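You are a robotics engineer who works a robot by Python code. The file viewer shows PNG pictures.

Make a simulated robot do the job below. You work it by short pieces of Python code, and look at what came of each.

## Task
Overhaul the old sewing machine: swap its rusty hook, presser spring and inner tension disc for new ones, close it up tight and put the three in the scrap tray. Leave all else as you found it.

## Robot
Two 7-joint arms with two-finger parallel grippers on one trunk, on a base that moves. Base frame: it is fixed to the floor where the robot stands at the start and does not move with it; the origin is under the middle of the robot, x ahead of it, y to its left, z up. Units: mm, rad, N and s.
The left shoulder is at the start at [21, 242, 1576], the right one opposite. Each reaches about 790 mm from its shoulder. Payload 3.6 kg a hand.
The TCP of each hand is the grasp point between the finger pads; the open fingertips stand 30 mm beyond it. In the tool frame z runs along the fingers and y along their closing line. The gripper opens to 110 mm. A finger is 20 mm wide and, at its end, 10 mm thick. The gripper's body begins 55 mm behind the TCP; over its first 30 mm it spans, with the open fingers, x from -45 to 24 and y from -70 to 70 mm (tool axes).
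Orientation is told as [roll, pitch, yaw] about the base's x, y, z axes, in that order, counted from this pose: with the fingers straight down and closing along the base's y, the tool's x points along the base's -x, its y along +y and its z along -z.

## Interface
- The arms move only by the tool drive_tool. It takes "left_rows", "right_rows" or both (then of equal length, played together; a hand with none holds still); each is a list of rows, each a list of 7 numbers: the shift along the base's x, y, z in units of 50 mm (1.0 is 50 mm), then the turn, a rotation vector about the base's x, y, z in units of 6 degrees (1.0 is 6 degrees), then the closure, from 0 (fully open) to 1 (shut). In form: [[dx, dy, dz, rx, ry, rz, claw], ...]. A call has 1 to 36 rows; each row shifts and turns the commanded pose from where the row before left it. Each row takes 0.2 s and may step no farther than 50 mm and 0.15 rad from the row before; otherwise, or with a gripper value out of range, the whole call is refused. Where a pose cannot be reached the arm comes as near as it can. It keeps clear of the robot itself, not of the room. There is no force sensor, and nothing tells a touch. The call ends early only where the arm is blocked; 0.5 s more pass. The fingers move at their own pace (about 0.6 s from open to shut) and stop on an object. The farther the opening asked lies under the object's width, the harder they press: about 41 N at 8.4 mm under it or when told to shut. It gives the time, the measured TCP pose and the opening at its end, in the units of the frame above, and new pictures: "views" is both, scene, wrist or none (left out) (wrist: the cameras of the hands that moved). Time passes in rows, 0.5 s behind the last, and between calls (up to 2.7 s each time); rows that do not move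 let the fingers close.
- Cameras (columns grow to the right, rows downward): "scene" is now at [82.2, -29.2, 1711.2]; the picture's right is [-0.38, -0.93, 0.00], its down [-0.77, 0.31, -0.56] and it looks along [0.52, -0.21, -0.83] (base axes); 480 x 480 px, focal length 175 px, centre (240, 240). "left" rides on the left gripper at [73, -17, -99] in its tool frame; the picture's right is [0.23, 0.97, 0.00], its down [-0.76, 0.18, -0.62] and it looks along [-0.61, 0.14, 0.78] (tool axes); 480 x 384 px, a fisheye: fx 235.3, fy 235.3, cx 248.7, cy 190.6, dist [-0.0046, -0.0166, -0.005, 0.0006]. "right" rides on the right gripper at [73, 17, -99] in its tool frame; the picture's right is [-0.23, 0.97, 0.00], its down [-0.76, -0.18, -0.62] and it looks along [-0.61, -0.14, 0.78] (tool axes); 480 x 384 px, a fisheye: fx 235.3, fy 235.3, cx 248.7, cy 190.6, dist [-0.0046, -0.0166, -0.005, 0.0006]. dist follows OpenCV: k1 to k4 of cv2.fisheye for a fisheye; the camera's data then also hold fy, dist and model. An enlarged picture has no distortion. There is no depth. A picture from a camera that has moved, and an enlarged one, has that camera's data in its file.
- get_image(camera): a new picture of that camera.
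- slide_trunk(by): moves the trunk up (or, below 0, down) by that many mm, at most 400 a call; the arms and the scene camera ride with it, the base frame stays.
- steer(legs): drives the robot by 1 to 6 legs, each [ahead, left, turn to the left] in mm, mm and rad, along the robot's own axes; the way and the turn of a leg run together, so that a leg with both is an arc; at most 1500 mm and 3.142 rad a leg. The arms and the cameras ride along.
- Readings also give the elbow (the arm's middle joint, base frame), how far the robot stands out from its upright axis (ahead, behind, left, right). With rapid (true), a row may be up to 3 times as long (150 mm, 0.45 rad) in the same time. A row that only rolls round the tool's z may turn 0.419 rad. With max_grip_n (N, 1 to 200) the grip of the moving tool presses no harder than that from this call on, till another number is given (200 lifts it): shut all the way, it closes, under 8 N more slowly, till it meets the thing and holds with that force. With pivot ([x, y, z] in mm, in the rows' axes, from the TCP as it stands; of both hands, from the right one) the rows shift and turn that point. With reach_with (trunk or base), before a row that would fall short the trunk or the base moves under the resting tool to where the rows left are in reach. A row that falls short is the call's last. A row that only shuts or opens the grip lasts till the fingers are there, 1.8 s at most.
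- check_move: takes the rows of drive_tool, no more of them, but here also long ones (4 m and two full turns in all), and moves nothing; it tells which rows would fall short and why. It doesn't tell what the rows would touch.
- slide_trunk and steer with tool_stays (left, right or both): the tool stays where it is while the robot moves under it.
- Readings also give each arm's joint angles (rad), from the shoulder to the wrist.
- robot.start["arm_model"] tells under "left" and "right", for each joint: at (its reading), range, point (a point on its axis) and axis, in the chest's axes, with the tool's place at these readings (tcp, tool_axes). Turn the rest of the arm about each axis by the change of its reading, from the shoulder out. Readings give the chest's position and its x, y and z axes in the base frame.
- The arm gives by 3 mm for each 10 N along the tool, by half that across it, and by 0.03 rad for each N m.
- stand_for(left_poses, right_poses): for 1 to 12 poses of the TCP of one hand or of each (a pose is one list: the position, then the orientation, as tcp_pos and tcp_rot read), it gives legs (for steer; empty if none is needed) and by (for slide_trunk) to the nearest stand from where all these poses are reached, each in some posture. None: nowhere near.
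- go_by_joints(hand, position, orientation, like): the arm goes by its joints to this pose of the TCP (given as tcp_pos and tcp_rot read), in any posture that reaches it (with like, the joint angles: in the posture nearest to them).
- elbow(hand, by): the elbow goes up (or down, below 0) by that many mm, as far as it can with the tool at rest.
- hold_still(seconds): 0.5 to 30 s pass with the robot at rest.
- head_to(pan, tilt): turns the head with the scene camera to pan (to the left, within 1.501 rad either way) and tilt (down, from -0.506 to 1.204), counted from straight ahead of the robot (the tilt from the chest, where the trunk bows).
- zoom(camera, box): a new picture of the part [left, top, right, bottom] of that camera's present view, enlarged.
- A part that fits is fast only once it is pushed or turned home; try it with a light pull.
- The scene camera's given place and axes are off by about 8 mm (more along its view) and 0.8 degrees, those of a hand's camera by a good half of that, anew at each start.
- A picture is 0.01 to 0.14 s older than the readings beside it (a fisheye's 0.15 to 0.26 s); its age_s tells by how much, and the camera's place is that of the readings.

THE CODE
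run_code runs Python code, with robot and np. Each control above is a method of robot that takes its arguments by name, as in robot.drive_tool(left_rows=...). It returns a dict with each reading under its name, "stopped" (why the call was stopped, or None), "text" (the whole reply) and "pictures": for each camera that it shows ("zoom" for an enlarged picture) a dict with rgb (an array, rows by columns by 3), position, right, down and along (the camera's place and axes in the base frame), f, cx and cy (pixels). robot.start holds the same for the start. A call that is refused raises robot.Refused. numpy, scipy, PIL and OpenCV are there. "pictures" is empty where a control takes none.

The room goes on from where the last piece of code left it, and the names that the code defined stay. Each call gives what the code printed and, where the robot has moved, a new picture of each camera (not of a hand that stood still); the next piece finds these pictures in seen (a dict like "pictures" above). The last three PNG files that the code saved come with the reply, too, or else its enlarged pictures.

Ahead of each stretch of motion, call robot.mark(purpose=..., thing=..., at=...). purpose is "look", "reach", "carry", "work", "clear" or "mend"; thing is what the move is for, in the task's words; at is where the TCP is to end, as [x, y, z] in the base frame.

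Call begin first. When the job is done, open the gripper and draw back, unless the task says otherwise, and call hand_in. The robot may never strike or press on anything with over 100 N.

Request:
begin()

```text
The code runs in /workdir/runs/start0.
clock: 0.0
left_tcp_pos: [406.1, 73.1, 1193.1]
left_tcp_rot: [0.002, 0.0, 0.0]
left_width: 110.1
left_joint angles: [0.379, -0.093, -0.45, 1.592, 1.145, -2.588, 1.541]
left_elbow: [157.9, 199.6, 1298.9]
right_tcp_pos: [354.5, -342.6, 1156.2]
right_tcp_rot: [0.0, 0.003, -0.002]
right_width: 109.8
right_joint angles: [0.075, 0.387, -0.01, 1.806, 1.29, -2.363, 0.988]
right_elbow: [71.1, -358.7, 1293.7]
trunk travel left (down, up): [-689.0, 74.0]
robot x, y, heading: [-0.1, 1.9, -0.002]
stands out: [452.0, 270.0, 300.0, 422.0]
chest position: [1.3, 0.4, 1575.8]
chest axes: [[1.0, 0.0, -0.0017], [0.0, 1.0, 0.0001], [0.0017, -0.0001, 1.0]]
head pan, tilt: [-0.387, 0.979]
at 0 s; pictures: scene, right, left
```

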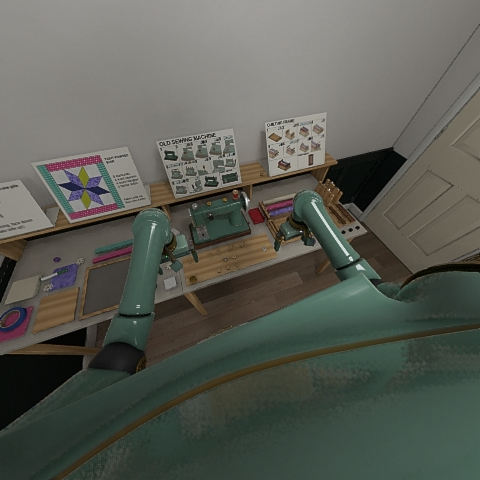

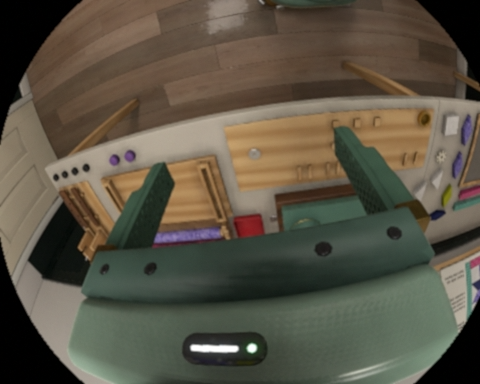

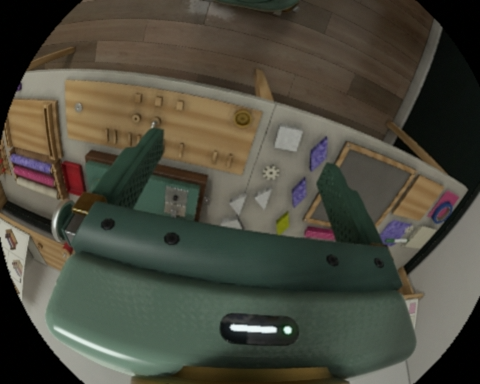

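```python
from PIL import Image
import cv2, json
print(robot.start.keys())
print(robot.start['text'])
def Z(cam,box,name=None):
    r=robot.zoom(camera=cam,box=box)
    p=r['pictures']['zoom']
    if name: Image.fromarray(p['rgb']).save(name)
    return p
p=Z('scene',[155,120,245,210],'board.png')
print({k:v for k,v in p.items() if k!='rgb'}, p['rgb'].shape)
p=Z('scene',[180,180,270,270],'mach.png')
p=Z('scene',[175,215,285,325],'tray.png')
```

```text
dict_keys(['stopped', 'text', 'clock', 'left_tcp_pos', 'left_tcp_rot', 'left_width', 'left_joint angles', 'left_elbow', 'right_tcp_pos', 'right_tcp_rot', 'right_width', 'right_joint angles', 'right_elbow', 'trunk travel left (down, up)', 'robot x, y, heading', 'stands out', 'chest position', 'chest axes', 'head pan, tilt', 'pictures', 'arm_model'])
clock: 0.0
left_tcp_pos: [406.1, 73.1, 1193.1]
left_tcp_rot: [0.002, 0.0, 0.0]
left_width: 110.1
left_joint angles: [0.379, -0.093, -0.45, 1.592, 1.145, -2.588, 1.541]
left_elbow: [157.9, 199.6, 1298.9]
right_tcp_pos: [354.5, -342.6, 1156.2]
right_tcp_rot: [0.0, 0.003, -0.002]
right_width: 109.8
right_joint angles: [0.075, 0.387, -0.01, 1.806, 1.29, -2.363, 0.988]
right_elbow: [71.1, -358.7, 1293.7]
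trunk travel left (down, up): [-689.0, 74.0]
robot x, y, heading: [-0.1, 1.9, -0.002]
stands out: [452.0, 270.0, 300.0, 422.0]
chest position: [1.3, 0.4, 1575.8]
chest axes: [[1.0, 0.0, -0.0017], [0.0, 1.0, 0.0001], [0.0017, -0.0001, 1.0]]
head pan, tilt: [-0.387, 0.979]
{'position': array([  82.2,  -29.2, 1711.2]), 'right': array([-0.3775, -0.926 ,  0.    ]), 'down': array([-0.7691,  0.3135, -0.557 ]), 'along': array([ 0.5158, -0.2103, -0.8305]), 'f': 934.6, 'cx': 453.3, 'cy': 640.0, 'age_s': 0.103} (480, 480, 3)
at 0 s; pictures: board.png, mach.png, tray.png
```

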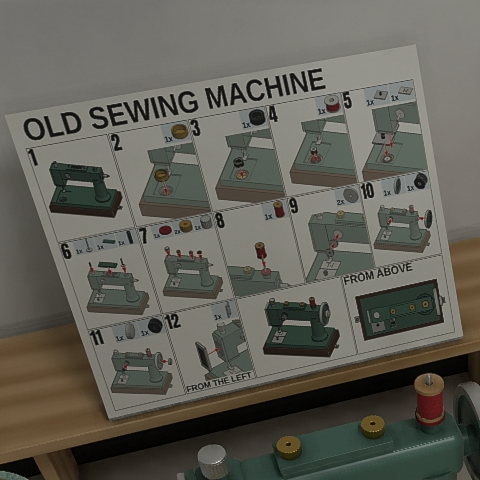

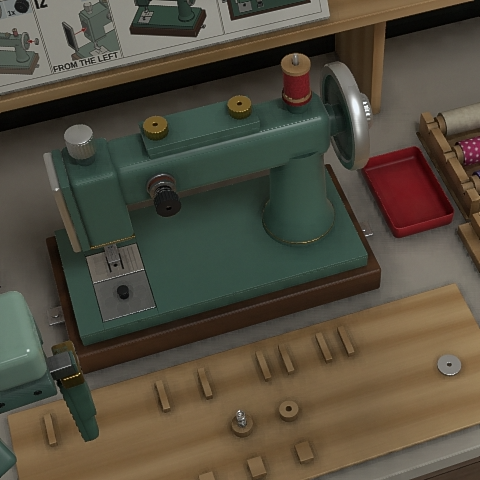

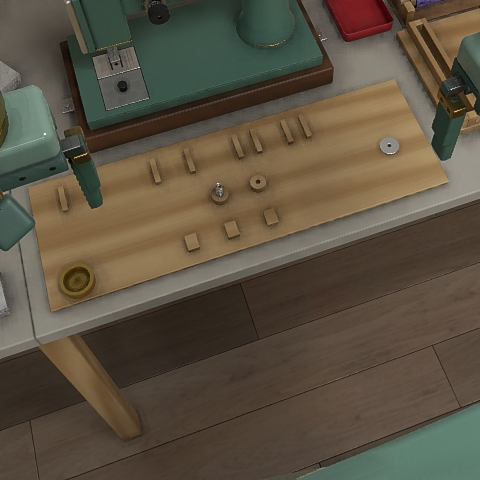

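```python
def ZS(cam,box,name,scale=2):
    p=Z(cam,box)
    im=Image.fromarray(p['rgb'])
    im.resize((im.width*scale,im.height*scale),Image.LANCZOS).save(name)
    return p
p=ZS('scene',[158,135,203,180],'b1.png')
p=ZS('scene',[195,130,240,175],'b2.png')
p=ZS('scene',[165,158,210,203],'b3.png')
```

```text
at 0 s; pictures: b1.png, b2.png, b3.png
```

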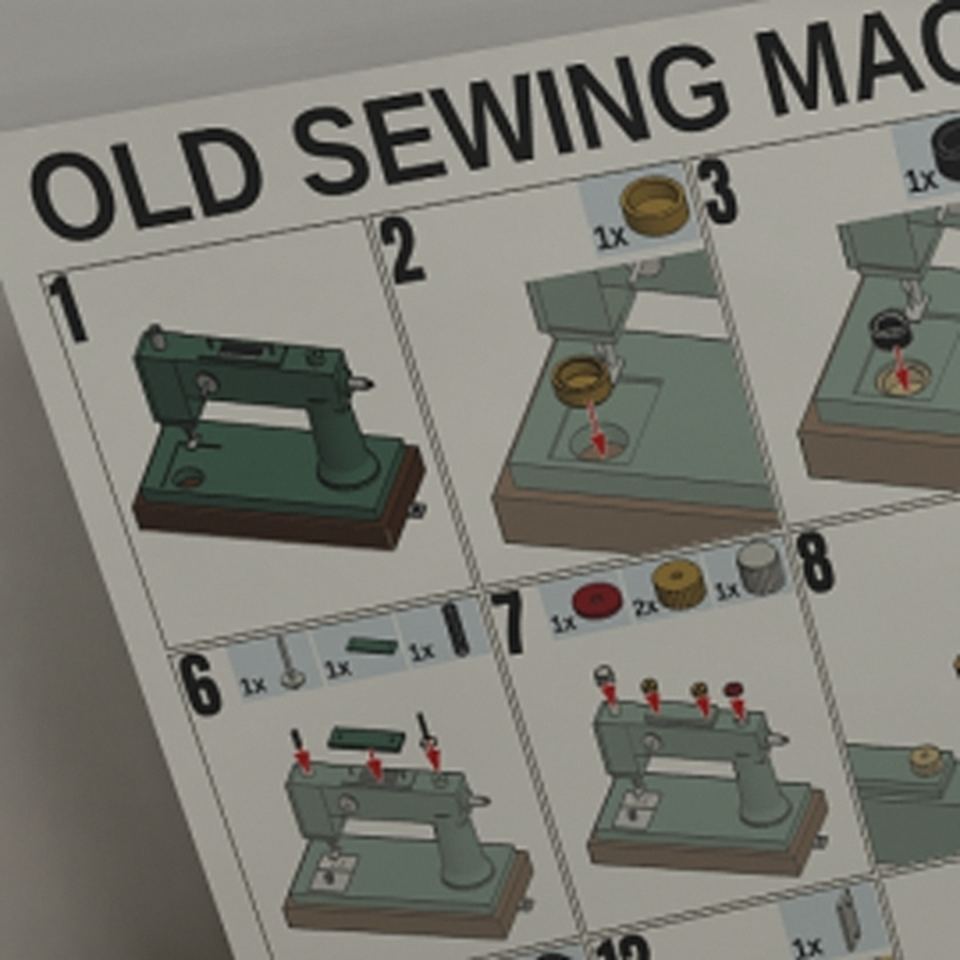

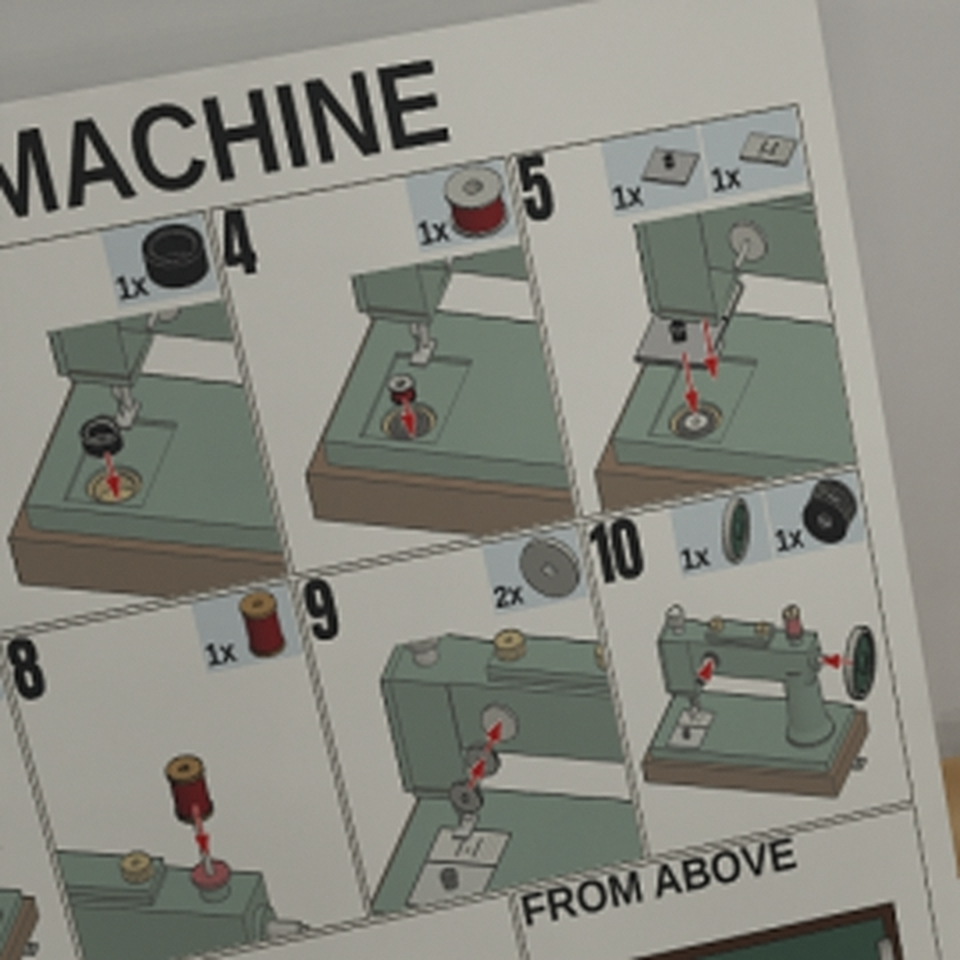

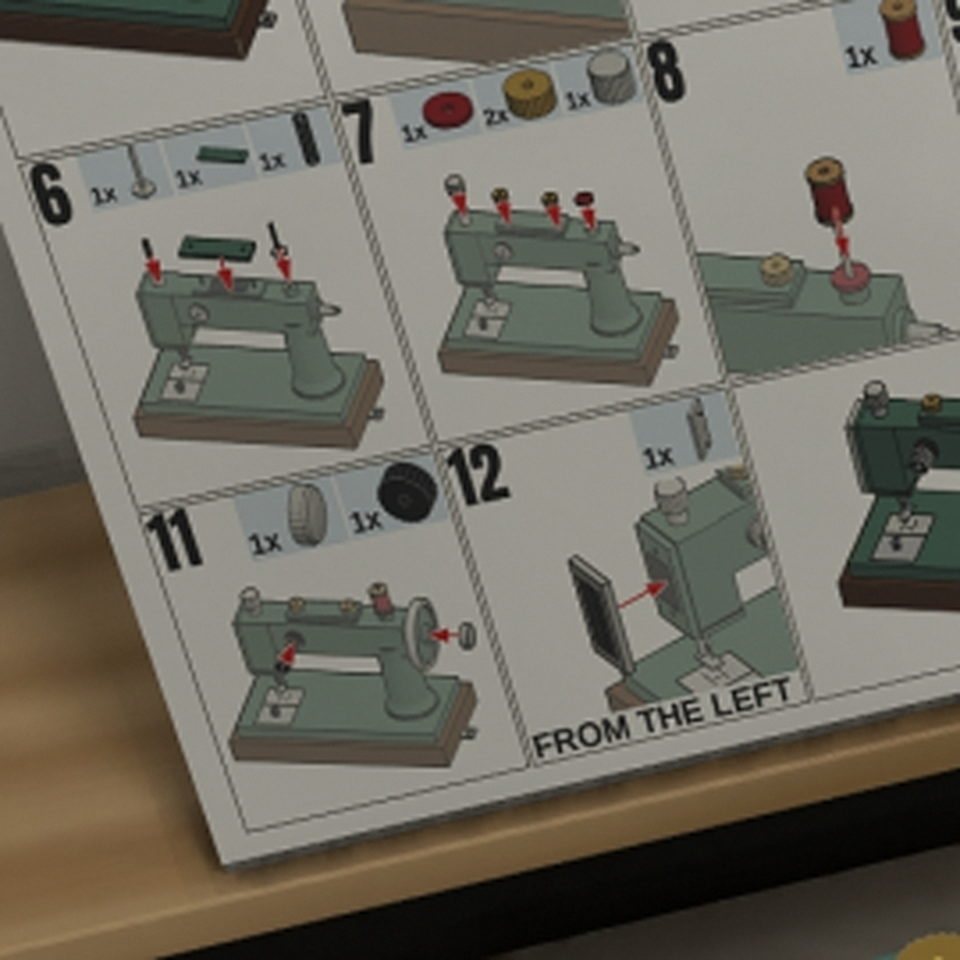

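```python
p=ZS('scene',[198,158,243,203],'b4.png')
p=ZS('scene',[183,195,228,240],'m1.png')
p=ZS('scene',[183,215,228,260],'m2.png')
```

```text
at 0 s; pictures: b4.png, m1.png, m2.png
```

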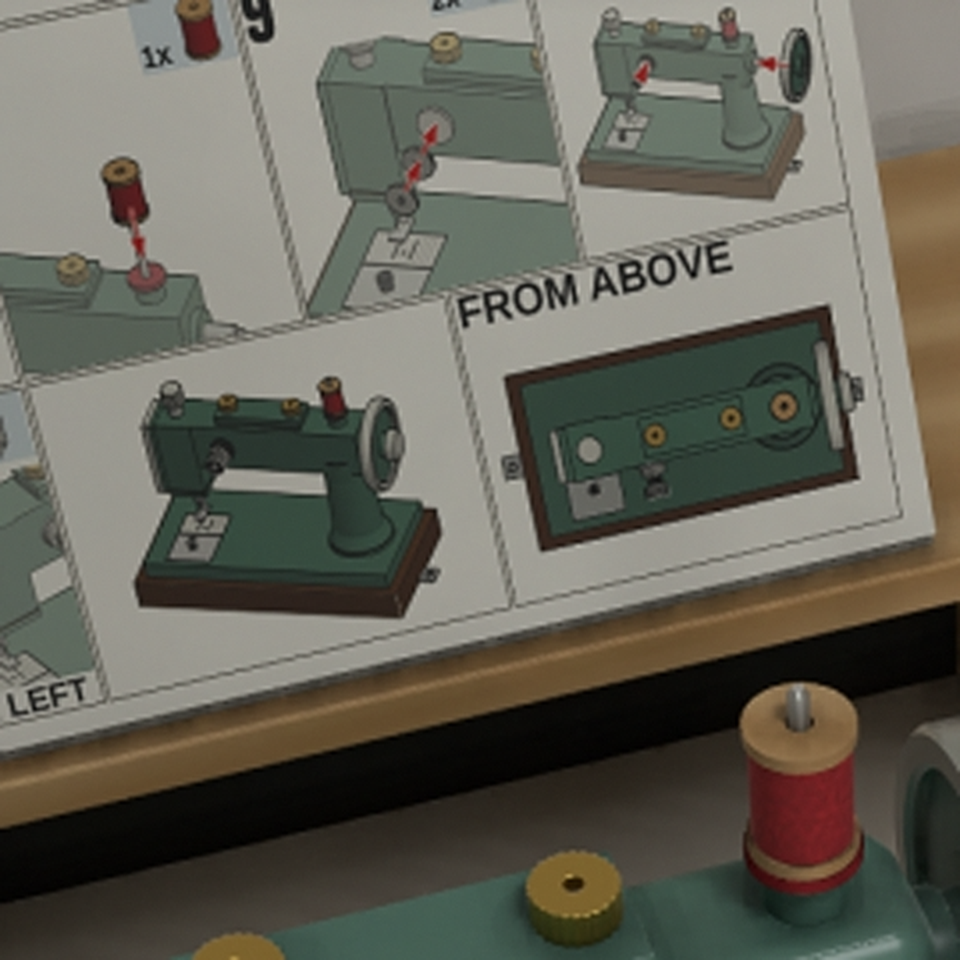

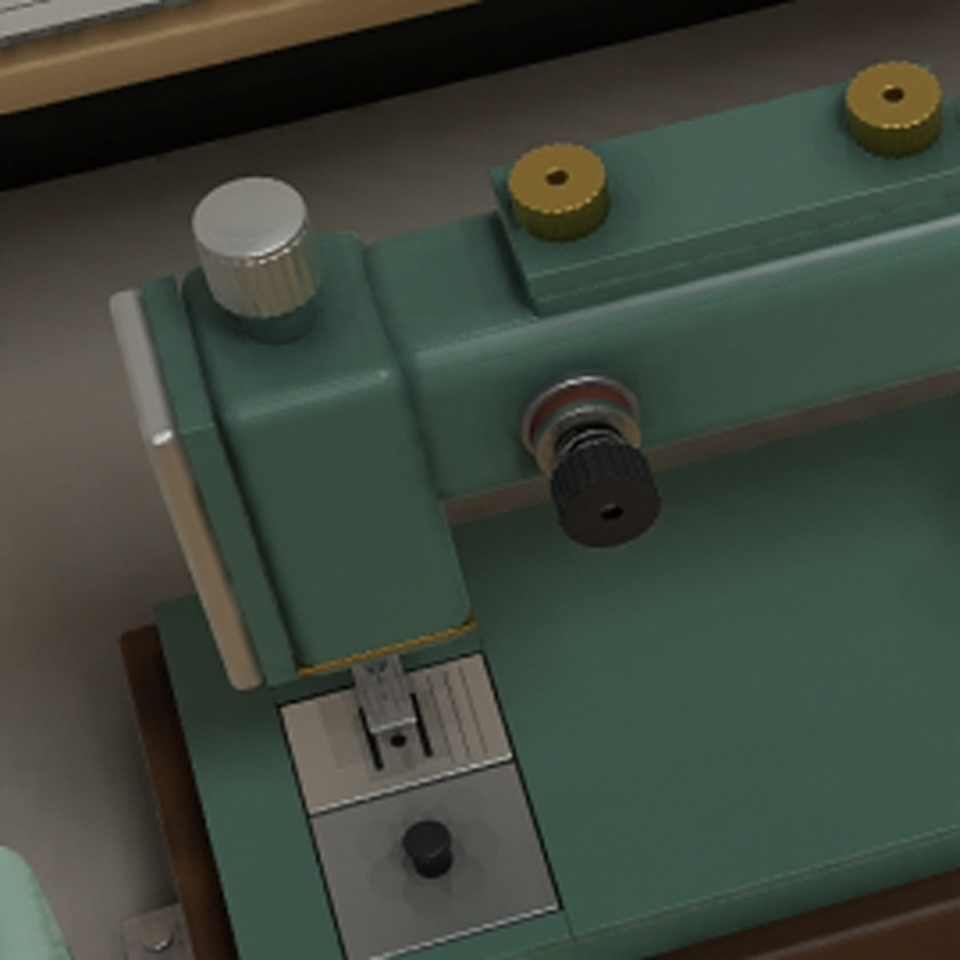

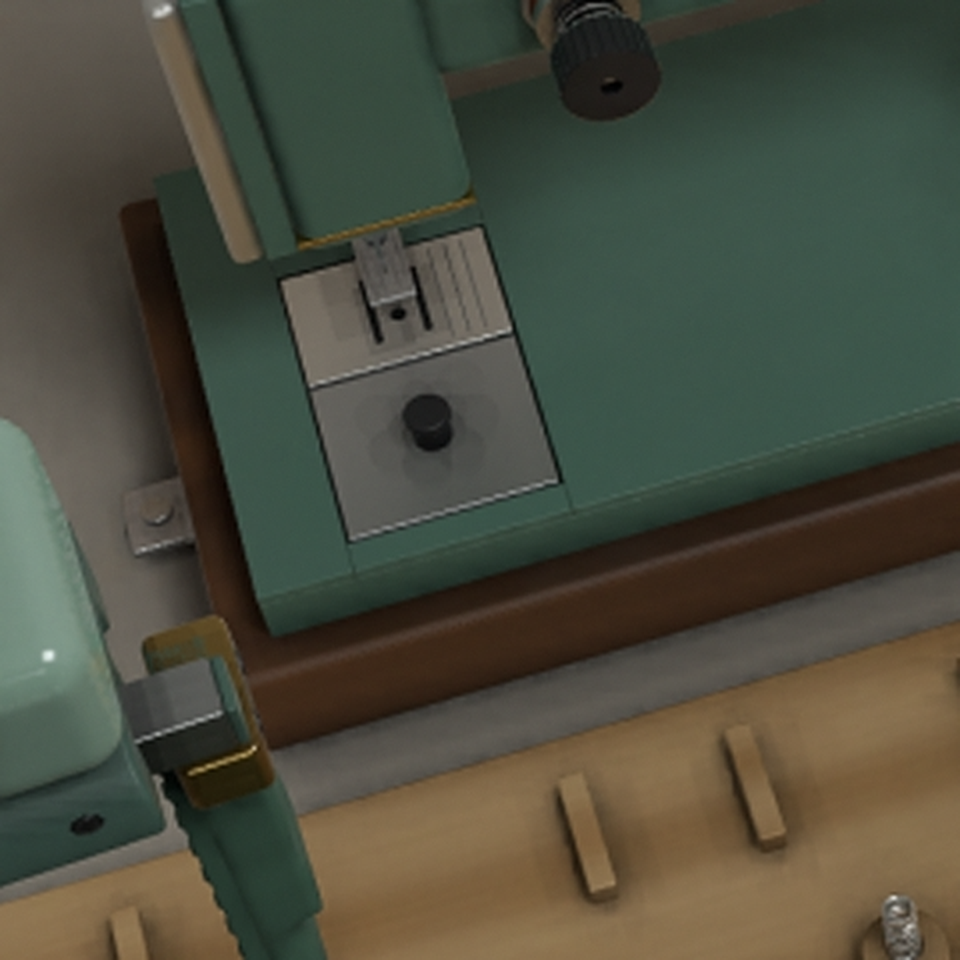

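```python
p=ZS('scene',[178,250,223,295],'t1.png')
p=ZS('scene',[205,240,250,285],'t2.png')
p=ZS('scene',[235,205,285,255],'t3.png')
```

```text
at 0 s; pictures: t1.png, t2.png, t3.png
```

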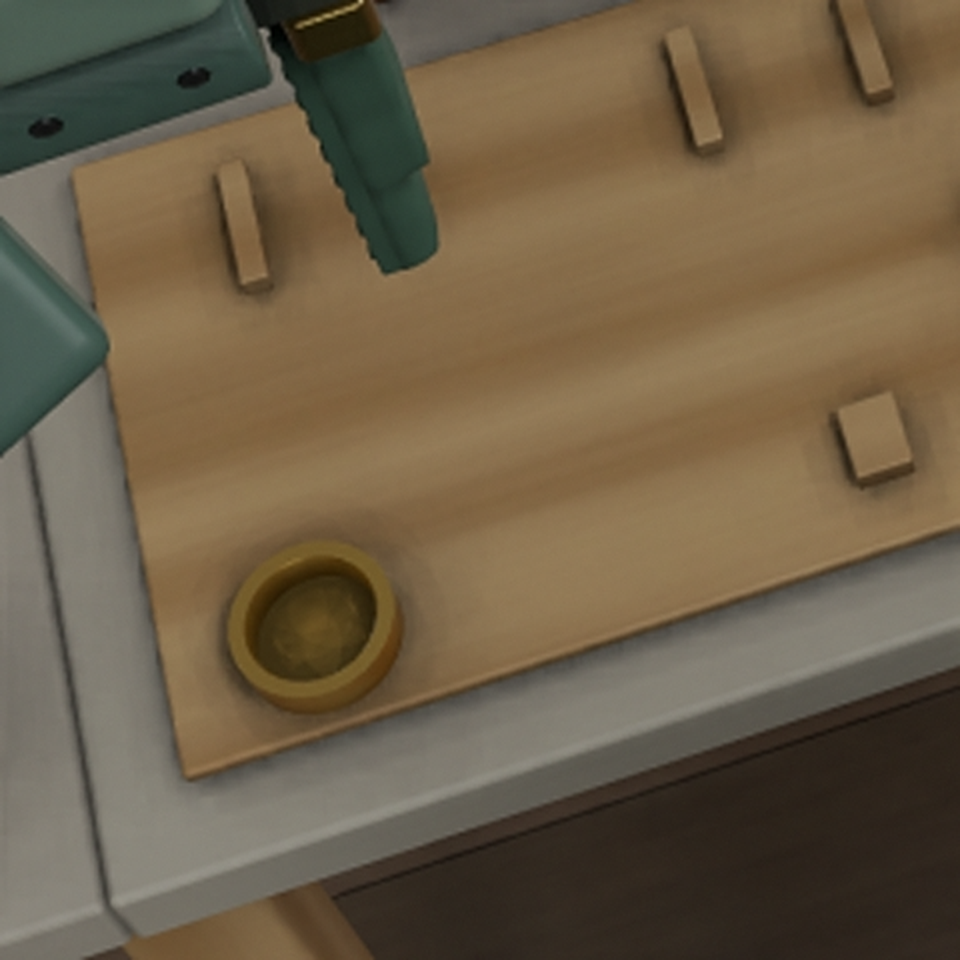

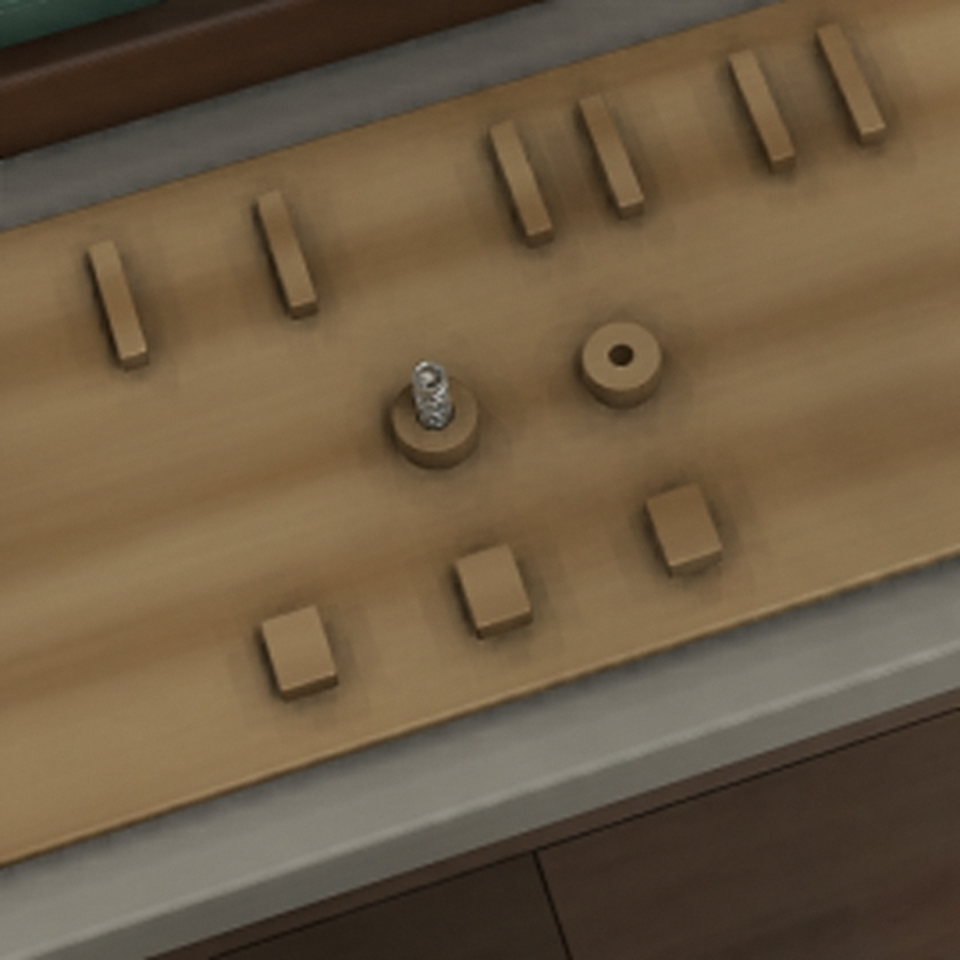

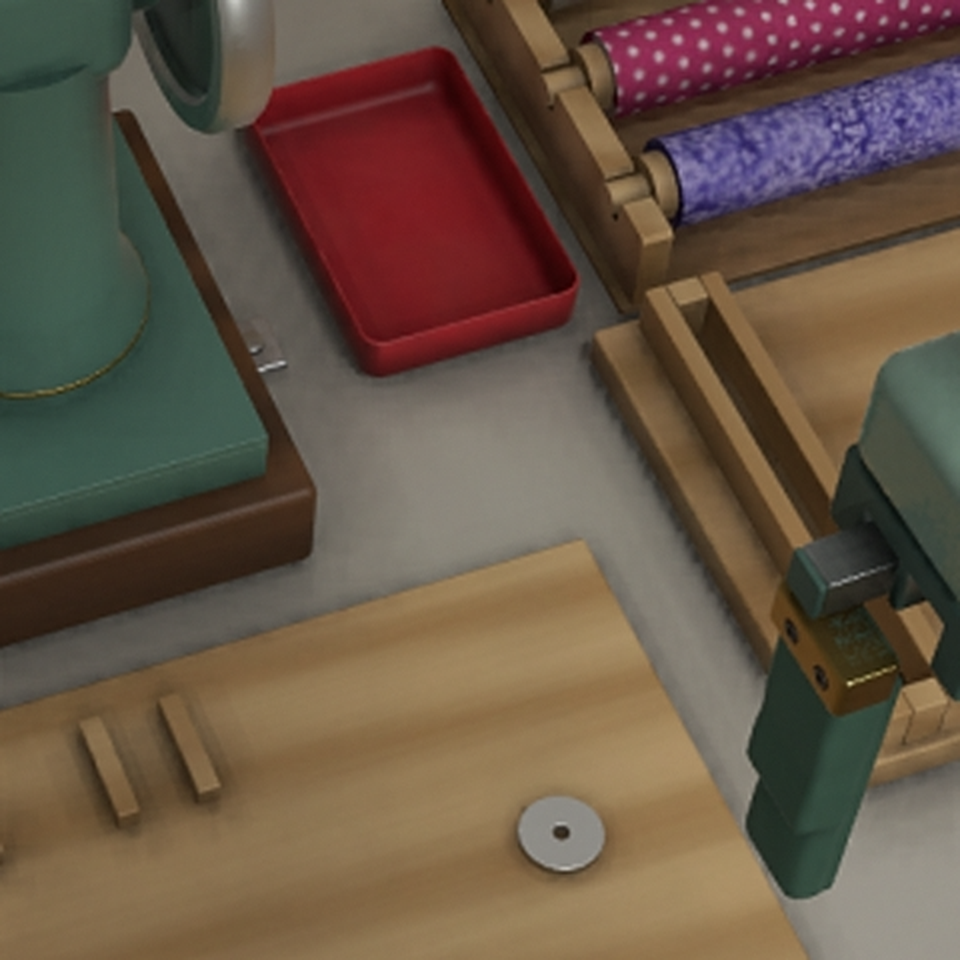

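```python
S0=robot.start
for k,v in S0['pictures'].items(): print(k,{a:b for a,b in v.items() if a!='rgb'})
print(json.dumps(S0['arm_model'],default=lambda o:o.tolist() if hasattr(o,'tolist') else str(o)))
pl1=ZS('left',[60,70,180,190],'l1.png')
pl2=ZS('left',[150,85,270,205],'l2.png')
pr1=ZS('right',[230,90,350,210],'r1.png')
for p in (pl1,pl2,pr1): print({a:b for a,b in p.items() if a!='rgb'},p['rgb'].shape)
```

```text
scene {'position': array([  82.2,  -29.2, 1711.2]), 'right': array([-0.3775, -0.926 ,  0.    ]), 'down': array([-0.7691,  0.3135, -0.557 ]), 'along': array([ 0.5158, -0.2103, -0.8305]), 'f': 175.2, 'cx': 240.0, 'cy': 240.0, 'age_s': 0.103}
right {'position': array([ 281.5, -325.2, 1254.8]), 'right': array([ 2.273e-01,  9.738e-01, -2.000e-04]), 'down': array([ 0.7619, -0.1777,  0.6229]), 'along': array([ 0.6065, -0.1417, -0.7823]), 'f': 235.3, 'cx': 248.7, 'cy': 190.6, 'fy': 235.3, 'dist': array([-0.0046, -0.0166, -0.005 ,  0.0006]), 'model': 'fisheye', 'age_s': 0.195}
left {'position': array([ 331.5,   56.5, 1291.4]), 'right': array([-2.277e-01,  9.738e-01,  4.000e-04]), 'down': array([0.7614, 0.1777, 0.6235]), 'along': array([ 0.6069,  0.1422, -0.7819]), 'f': 235.3, 'cx': 248.7, 'cy': 190.6, 'fy': 235.3, 'dist': array([-0.0046, -0.0166, -0.005 ,  0.0006]), 'model': 'fisheye', 'age_s': 0.238}
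{"left": {"at": [0.37856, -0.09233, -0.44995, 1.59087, 1.14441, -2.58815, 1.5413], "range": [[-1.15192, 2.96706], [-0.40143, 2.56563], [-2.56563, 2.56563], [0.03491, 2.51327], [-2.86234, 2.86234], [-2.86234, 2.86234], [-3.00197, 3.00197]], "point": [[19.5, 173.9, 0.2], [19.5, 241.9, 0.2], [54.0, 233.3, -86.4], [158.4, 200.5, -277.6], [244.7, 157.8, -268.5], [404.1, 73.4, -192.4], [404.2, 73.4, -247.4]], "axis": [[0.0, -1.0, 0.0001], [0.9291, 0.0, 0.3699], [-0.3683, 0.0923, 0.9251], [-0.4348, -0.8966, -0.0836], [-0.8142, 0.4311, -0.3889], [-0.8663, -0.0259, 0.4989], [-0.0015, -0.0002, 1.0]], "slides": [false, false, false, false, false, false, false], "tcp": [404.4, 73.4, -382.4], "tool_axes": [[-1.0, -0.0003, -0.0015], [-0.0003, 1.0, 0.0002], [0.0015, 0.0002, -1.0]]}, "right": {"at": [0.07487, 0.38746, -0.011, 1.80694, 1.2891, -2.3637, 0.98716], "range": [[-1.15192, 2.96706], [-0.40143, 2.56563], [-2.56563, 2.56563], [0.03491, 2.51327], [-2.86234, 2.86234], [-2.86234, 2.86234], [-3.00197, 3.00197]], "point": [[19.5, -173.5, 0.3], [19.5, -241.5, 0.3], [26.0, -276.9, -86.1], [70.3, -359.1, -285.7], [166.9, -360.7, -285.1], [353.7, -341.5, -229.3], [353.7, -341.5, -284.3]], "axis": [[0.0, -1.0, 0.0001], [-0.9972, 0.0, -0.075], [0.0695, -0.3779, -0.9232], [-0.0174, -0.9258, 0.3777], [0.9535, 0.0983, 0.2849], [0.723, -0.4774, -0.4994], [0.001, -0.0001, -1.0]], "slides": [false, false, false, false, false, false, false], "tcp": [353.9, -341.5, -419.3], "tool_axes": [[-1.0, 0.0002, -0.001], [0.0002, 1.0, -0.0001], [0.001, -0.0001, -1.0]]}}
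{'position': array([ 331.5,   56.5, 1291.4]), 'right': array([-2.277e-01,  9.738e-01,  4.000e-04]), 'down': array([0.7614, 0.1777, 0.6235]), 'along': array([ 0.6069,  0.1422, -0.7819]), 'f': 510.7, 'cx': 633.3, 'cy': 443.0, 'age_s': 0.238} (480, 480, 3)
{'position': array([ 331.5,   56.5, 1291.4]), 'right': array([-2.277e-01,  9.738e-01,  4.000e-04]), 'down': array([0.7614, 0.1777, 0.6235]), 'along': array([ 0.6069,  0.1422, -0.7819]), 'f': 822.7, 'cx': 398.9, 'cy': 426.3, 'age_s': 0.238} (480, 480, 3)
{'position': array([ 281.5, -325.2, 1254.8]), 'right': array([ 2.273e-01,  9.738e-01, -2.000e-04]), 'down': array([ 0.7619, -0.1777,  0.6229]), 'along': array([ 0.6065, -0.1417, -0.7823]), 'f': 827.6, 'cx': 70.2, 'cy': 406.7, 'age_s': 0.195} (480, 480, 3)
at 0 s; pictures: l1.png, l2.png, r1.png
```

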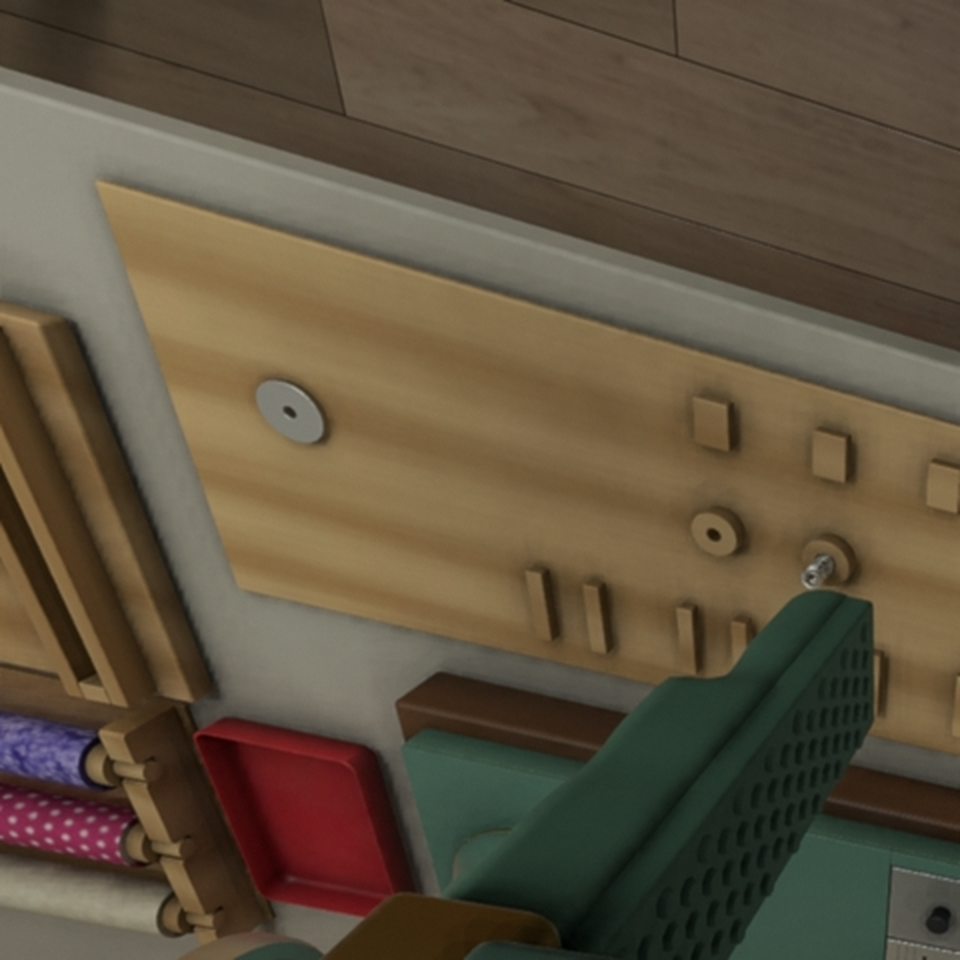

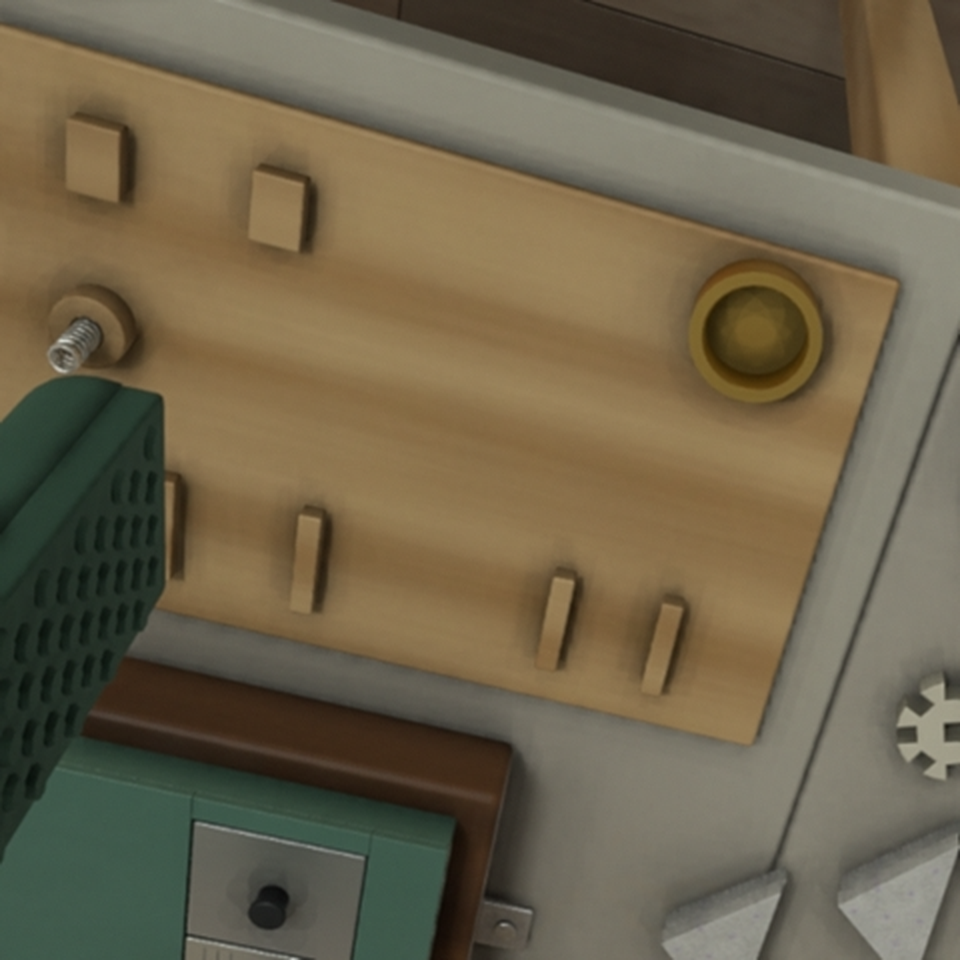

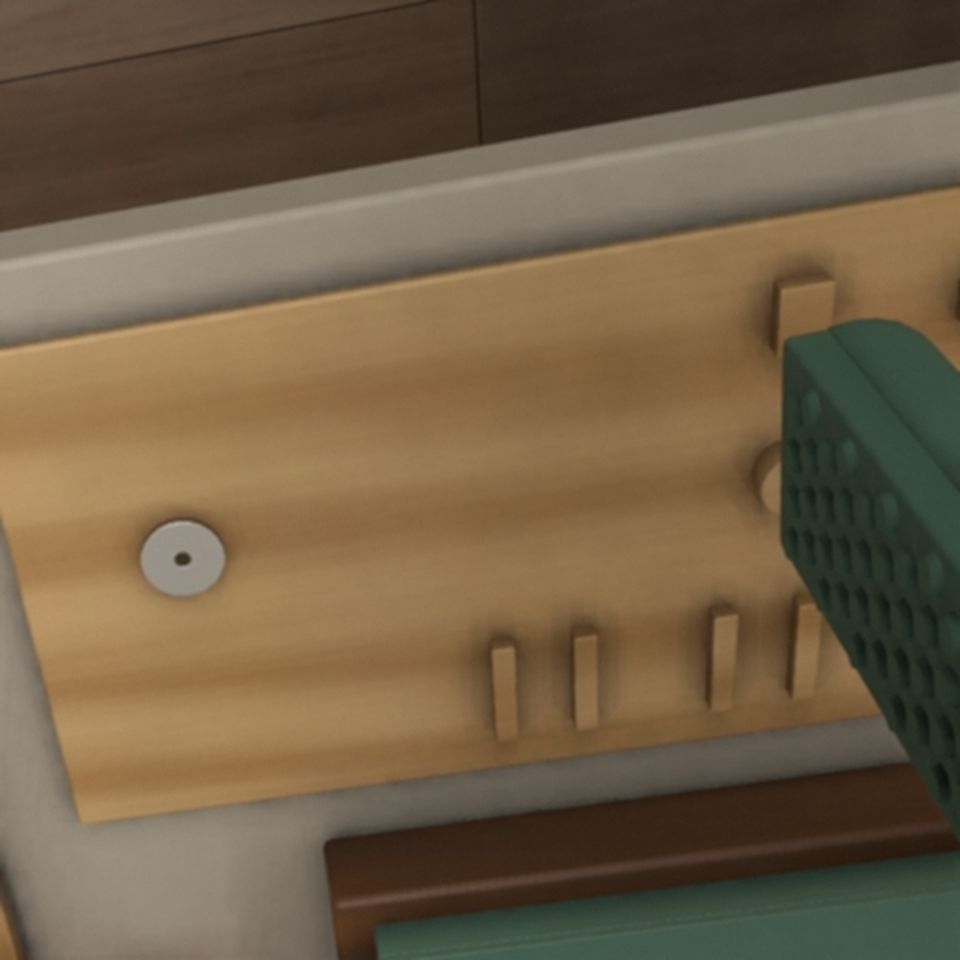

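```python
from scipy.spatial.transform import Rotation as Rot
from scipy.optimize import least_squares
np.set_printoptions(precision=2,suppress=True,linewidth=150)
PICS={}
ST={'last':robot.start}
def ZS(cam,box,name,scale=2,save=True):
    r=robot.zoom(camera=cam,box=[float(b) for b in box])
    p=dict(r['pictures']['zoom']); p['cam']=cam; p['scale']=scale; p['box']=box
    L=ST['last']
    for k in ('left_tcp_pos','left_tcp_rot','right_tcp_pos','right_tcp_rot','left_width','right_width'):
        p[k]=np.array(r.get(k,L[k]))
    PICS[name]=p
    if save:
        im=Image.fromarray(p['rgb'])
        im.resize((im.width*scale,im.height*scale),Image.BICUBIC).save(name+'.png')
    return p
def ray(p,u,v):
    if isinstance(p,str): p=PICS[p]
    s=p.get('scale',1)
    x=(u/s-p['cx'])/p['f']; y=(v/s-p['cy'])/p['f']
    d=x*p['right']+y*p['down']+p['along']
    return np.array(p['position'],float), d/np.linalg.norm(d)
def tri(*obs):
    A=np.zeros((3,3)); b=np.zeros(3); R=[]
    for n,u,v in obs:
        o,d=ray(n,u,v); M=np.eye(3)-np.outer(d,d); A+=M; b+=M@o; R.append((o,M))
    X=np.linalg.solve(A,b)
    return X,[round(float(np.linalg.norm(M@(X-o))),1) for o,M in R]
def onz(n,u,v,z):
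    o,d=ray(n,u,v); return o+d*(z-o[2])/d[2]
for n,c,b in [('m1','scene',[183,195,228,240]),('m2','scene',[183,215,228,260]),('t1','scene',[178,250,223,295]),('t2','scene',[205,240,250,285]),('t3','scene',[235,205,285,255]),('l1','left',[60,70,180,190]),('l2','left',[150,85,270,205]),('r1','right',[230,90,350,210]),('b4','scene',[198,158,243,203])]:
    ZS(c,b,n,save=False)
print(robot.zoom(camera='scene',box=[0,0,100,100]).keys())
print('disc',tri(('t3',561,832),('l1',290,412),('r1',183,558)))
print('disc LR',tri(('l1',290,412),('r1',183,558)))
print('hook top',tri(('t1',311,620),('l2',756,336)))
print('board c near-left',tri(('t1',187,776),('l2',897,282)))
print('board c far-left',tri(('t1',73,171),('l2',752,744)))
print('board c far-right',tri(('t3',583,540),('l1',238,587),('r1',82,824)))
print('holder empty',tri(('t2',621,354),('l1',714,535)))
print('spring top',tri(('t2',429,375),('l2',65,356),('l1',812,578)))
print('knob top',tri(('m2',427,414),('l2',267,913)))
print('plate c1',tri(('m2',350,541),('l2',366,856)))
print('plate c2',tri(('m2',560,483),('l2',195,822)))
print('bed corner L',tri(('m2',259,598),('l2',447,848)))
ZS('right',[330,90,450,210],'r2')
ZS('left',[140,165,220,245],'l3')
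ZS('right',[225,170,345,290],'r3')
```

```text
dict_keys(['stopped', 'text', '4.80 times; it has an f, cx and cy of its own', 'pictures'])
disc (array([ 562.13, -381.08,  756.82]), [9.3, 5.3, 5.3])
disc LR (array([ 563.81, -376.09,  757.92]), [2.1, 2.1])
hook top (array([579.92,  95.59, 644.45]), [2.1, 2.1])
board c near-left (array([539.39, 140.05, 662.72]), [4.2, 4.2])
board c far-left (array([673.83, 114.1 , 784.66]), [6.8, 6.8])
board c far-right (array([ 670.65, -444.73,  751.38]), [9.4, 5.0, 5.0])
holder empty (array([ 596.19, -197.41,  721.39]), [3.0, 3.0])
spring top (array([ 602.77, -139.83,  737.85]), [3.3, 1.6, 1.7])
knob top (array([783.95, -53.64, 799.39]), [6.0, 6.0])
plate c1 (array([759.75, -20.19, 783.32]), [6.2, 6.2])
plate c2 (array([757.5 , -85.19, 782.72]), [6.4, 6.4])
bed corner L (array([751.89,  10.14, 780.  ]), [5.8, 5.8])
at 0 s; pictures: r2.png, l3.png, r3.png
```

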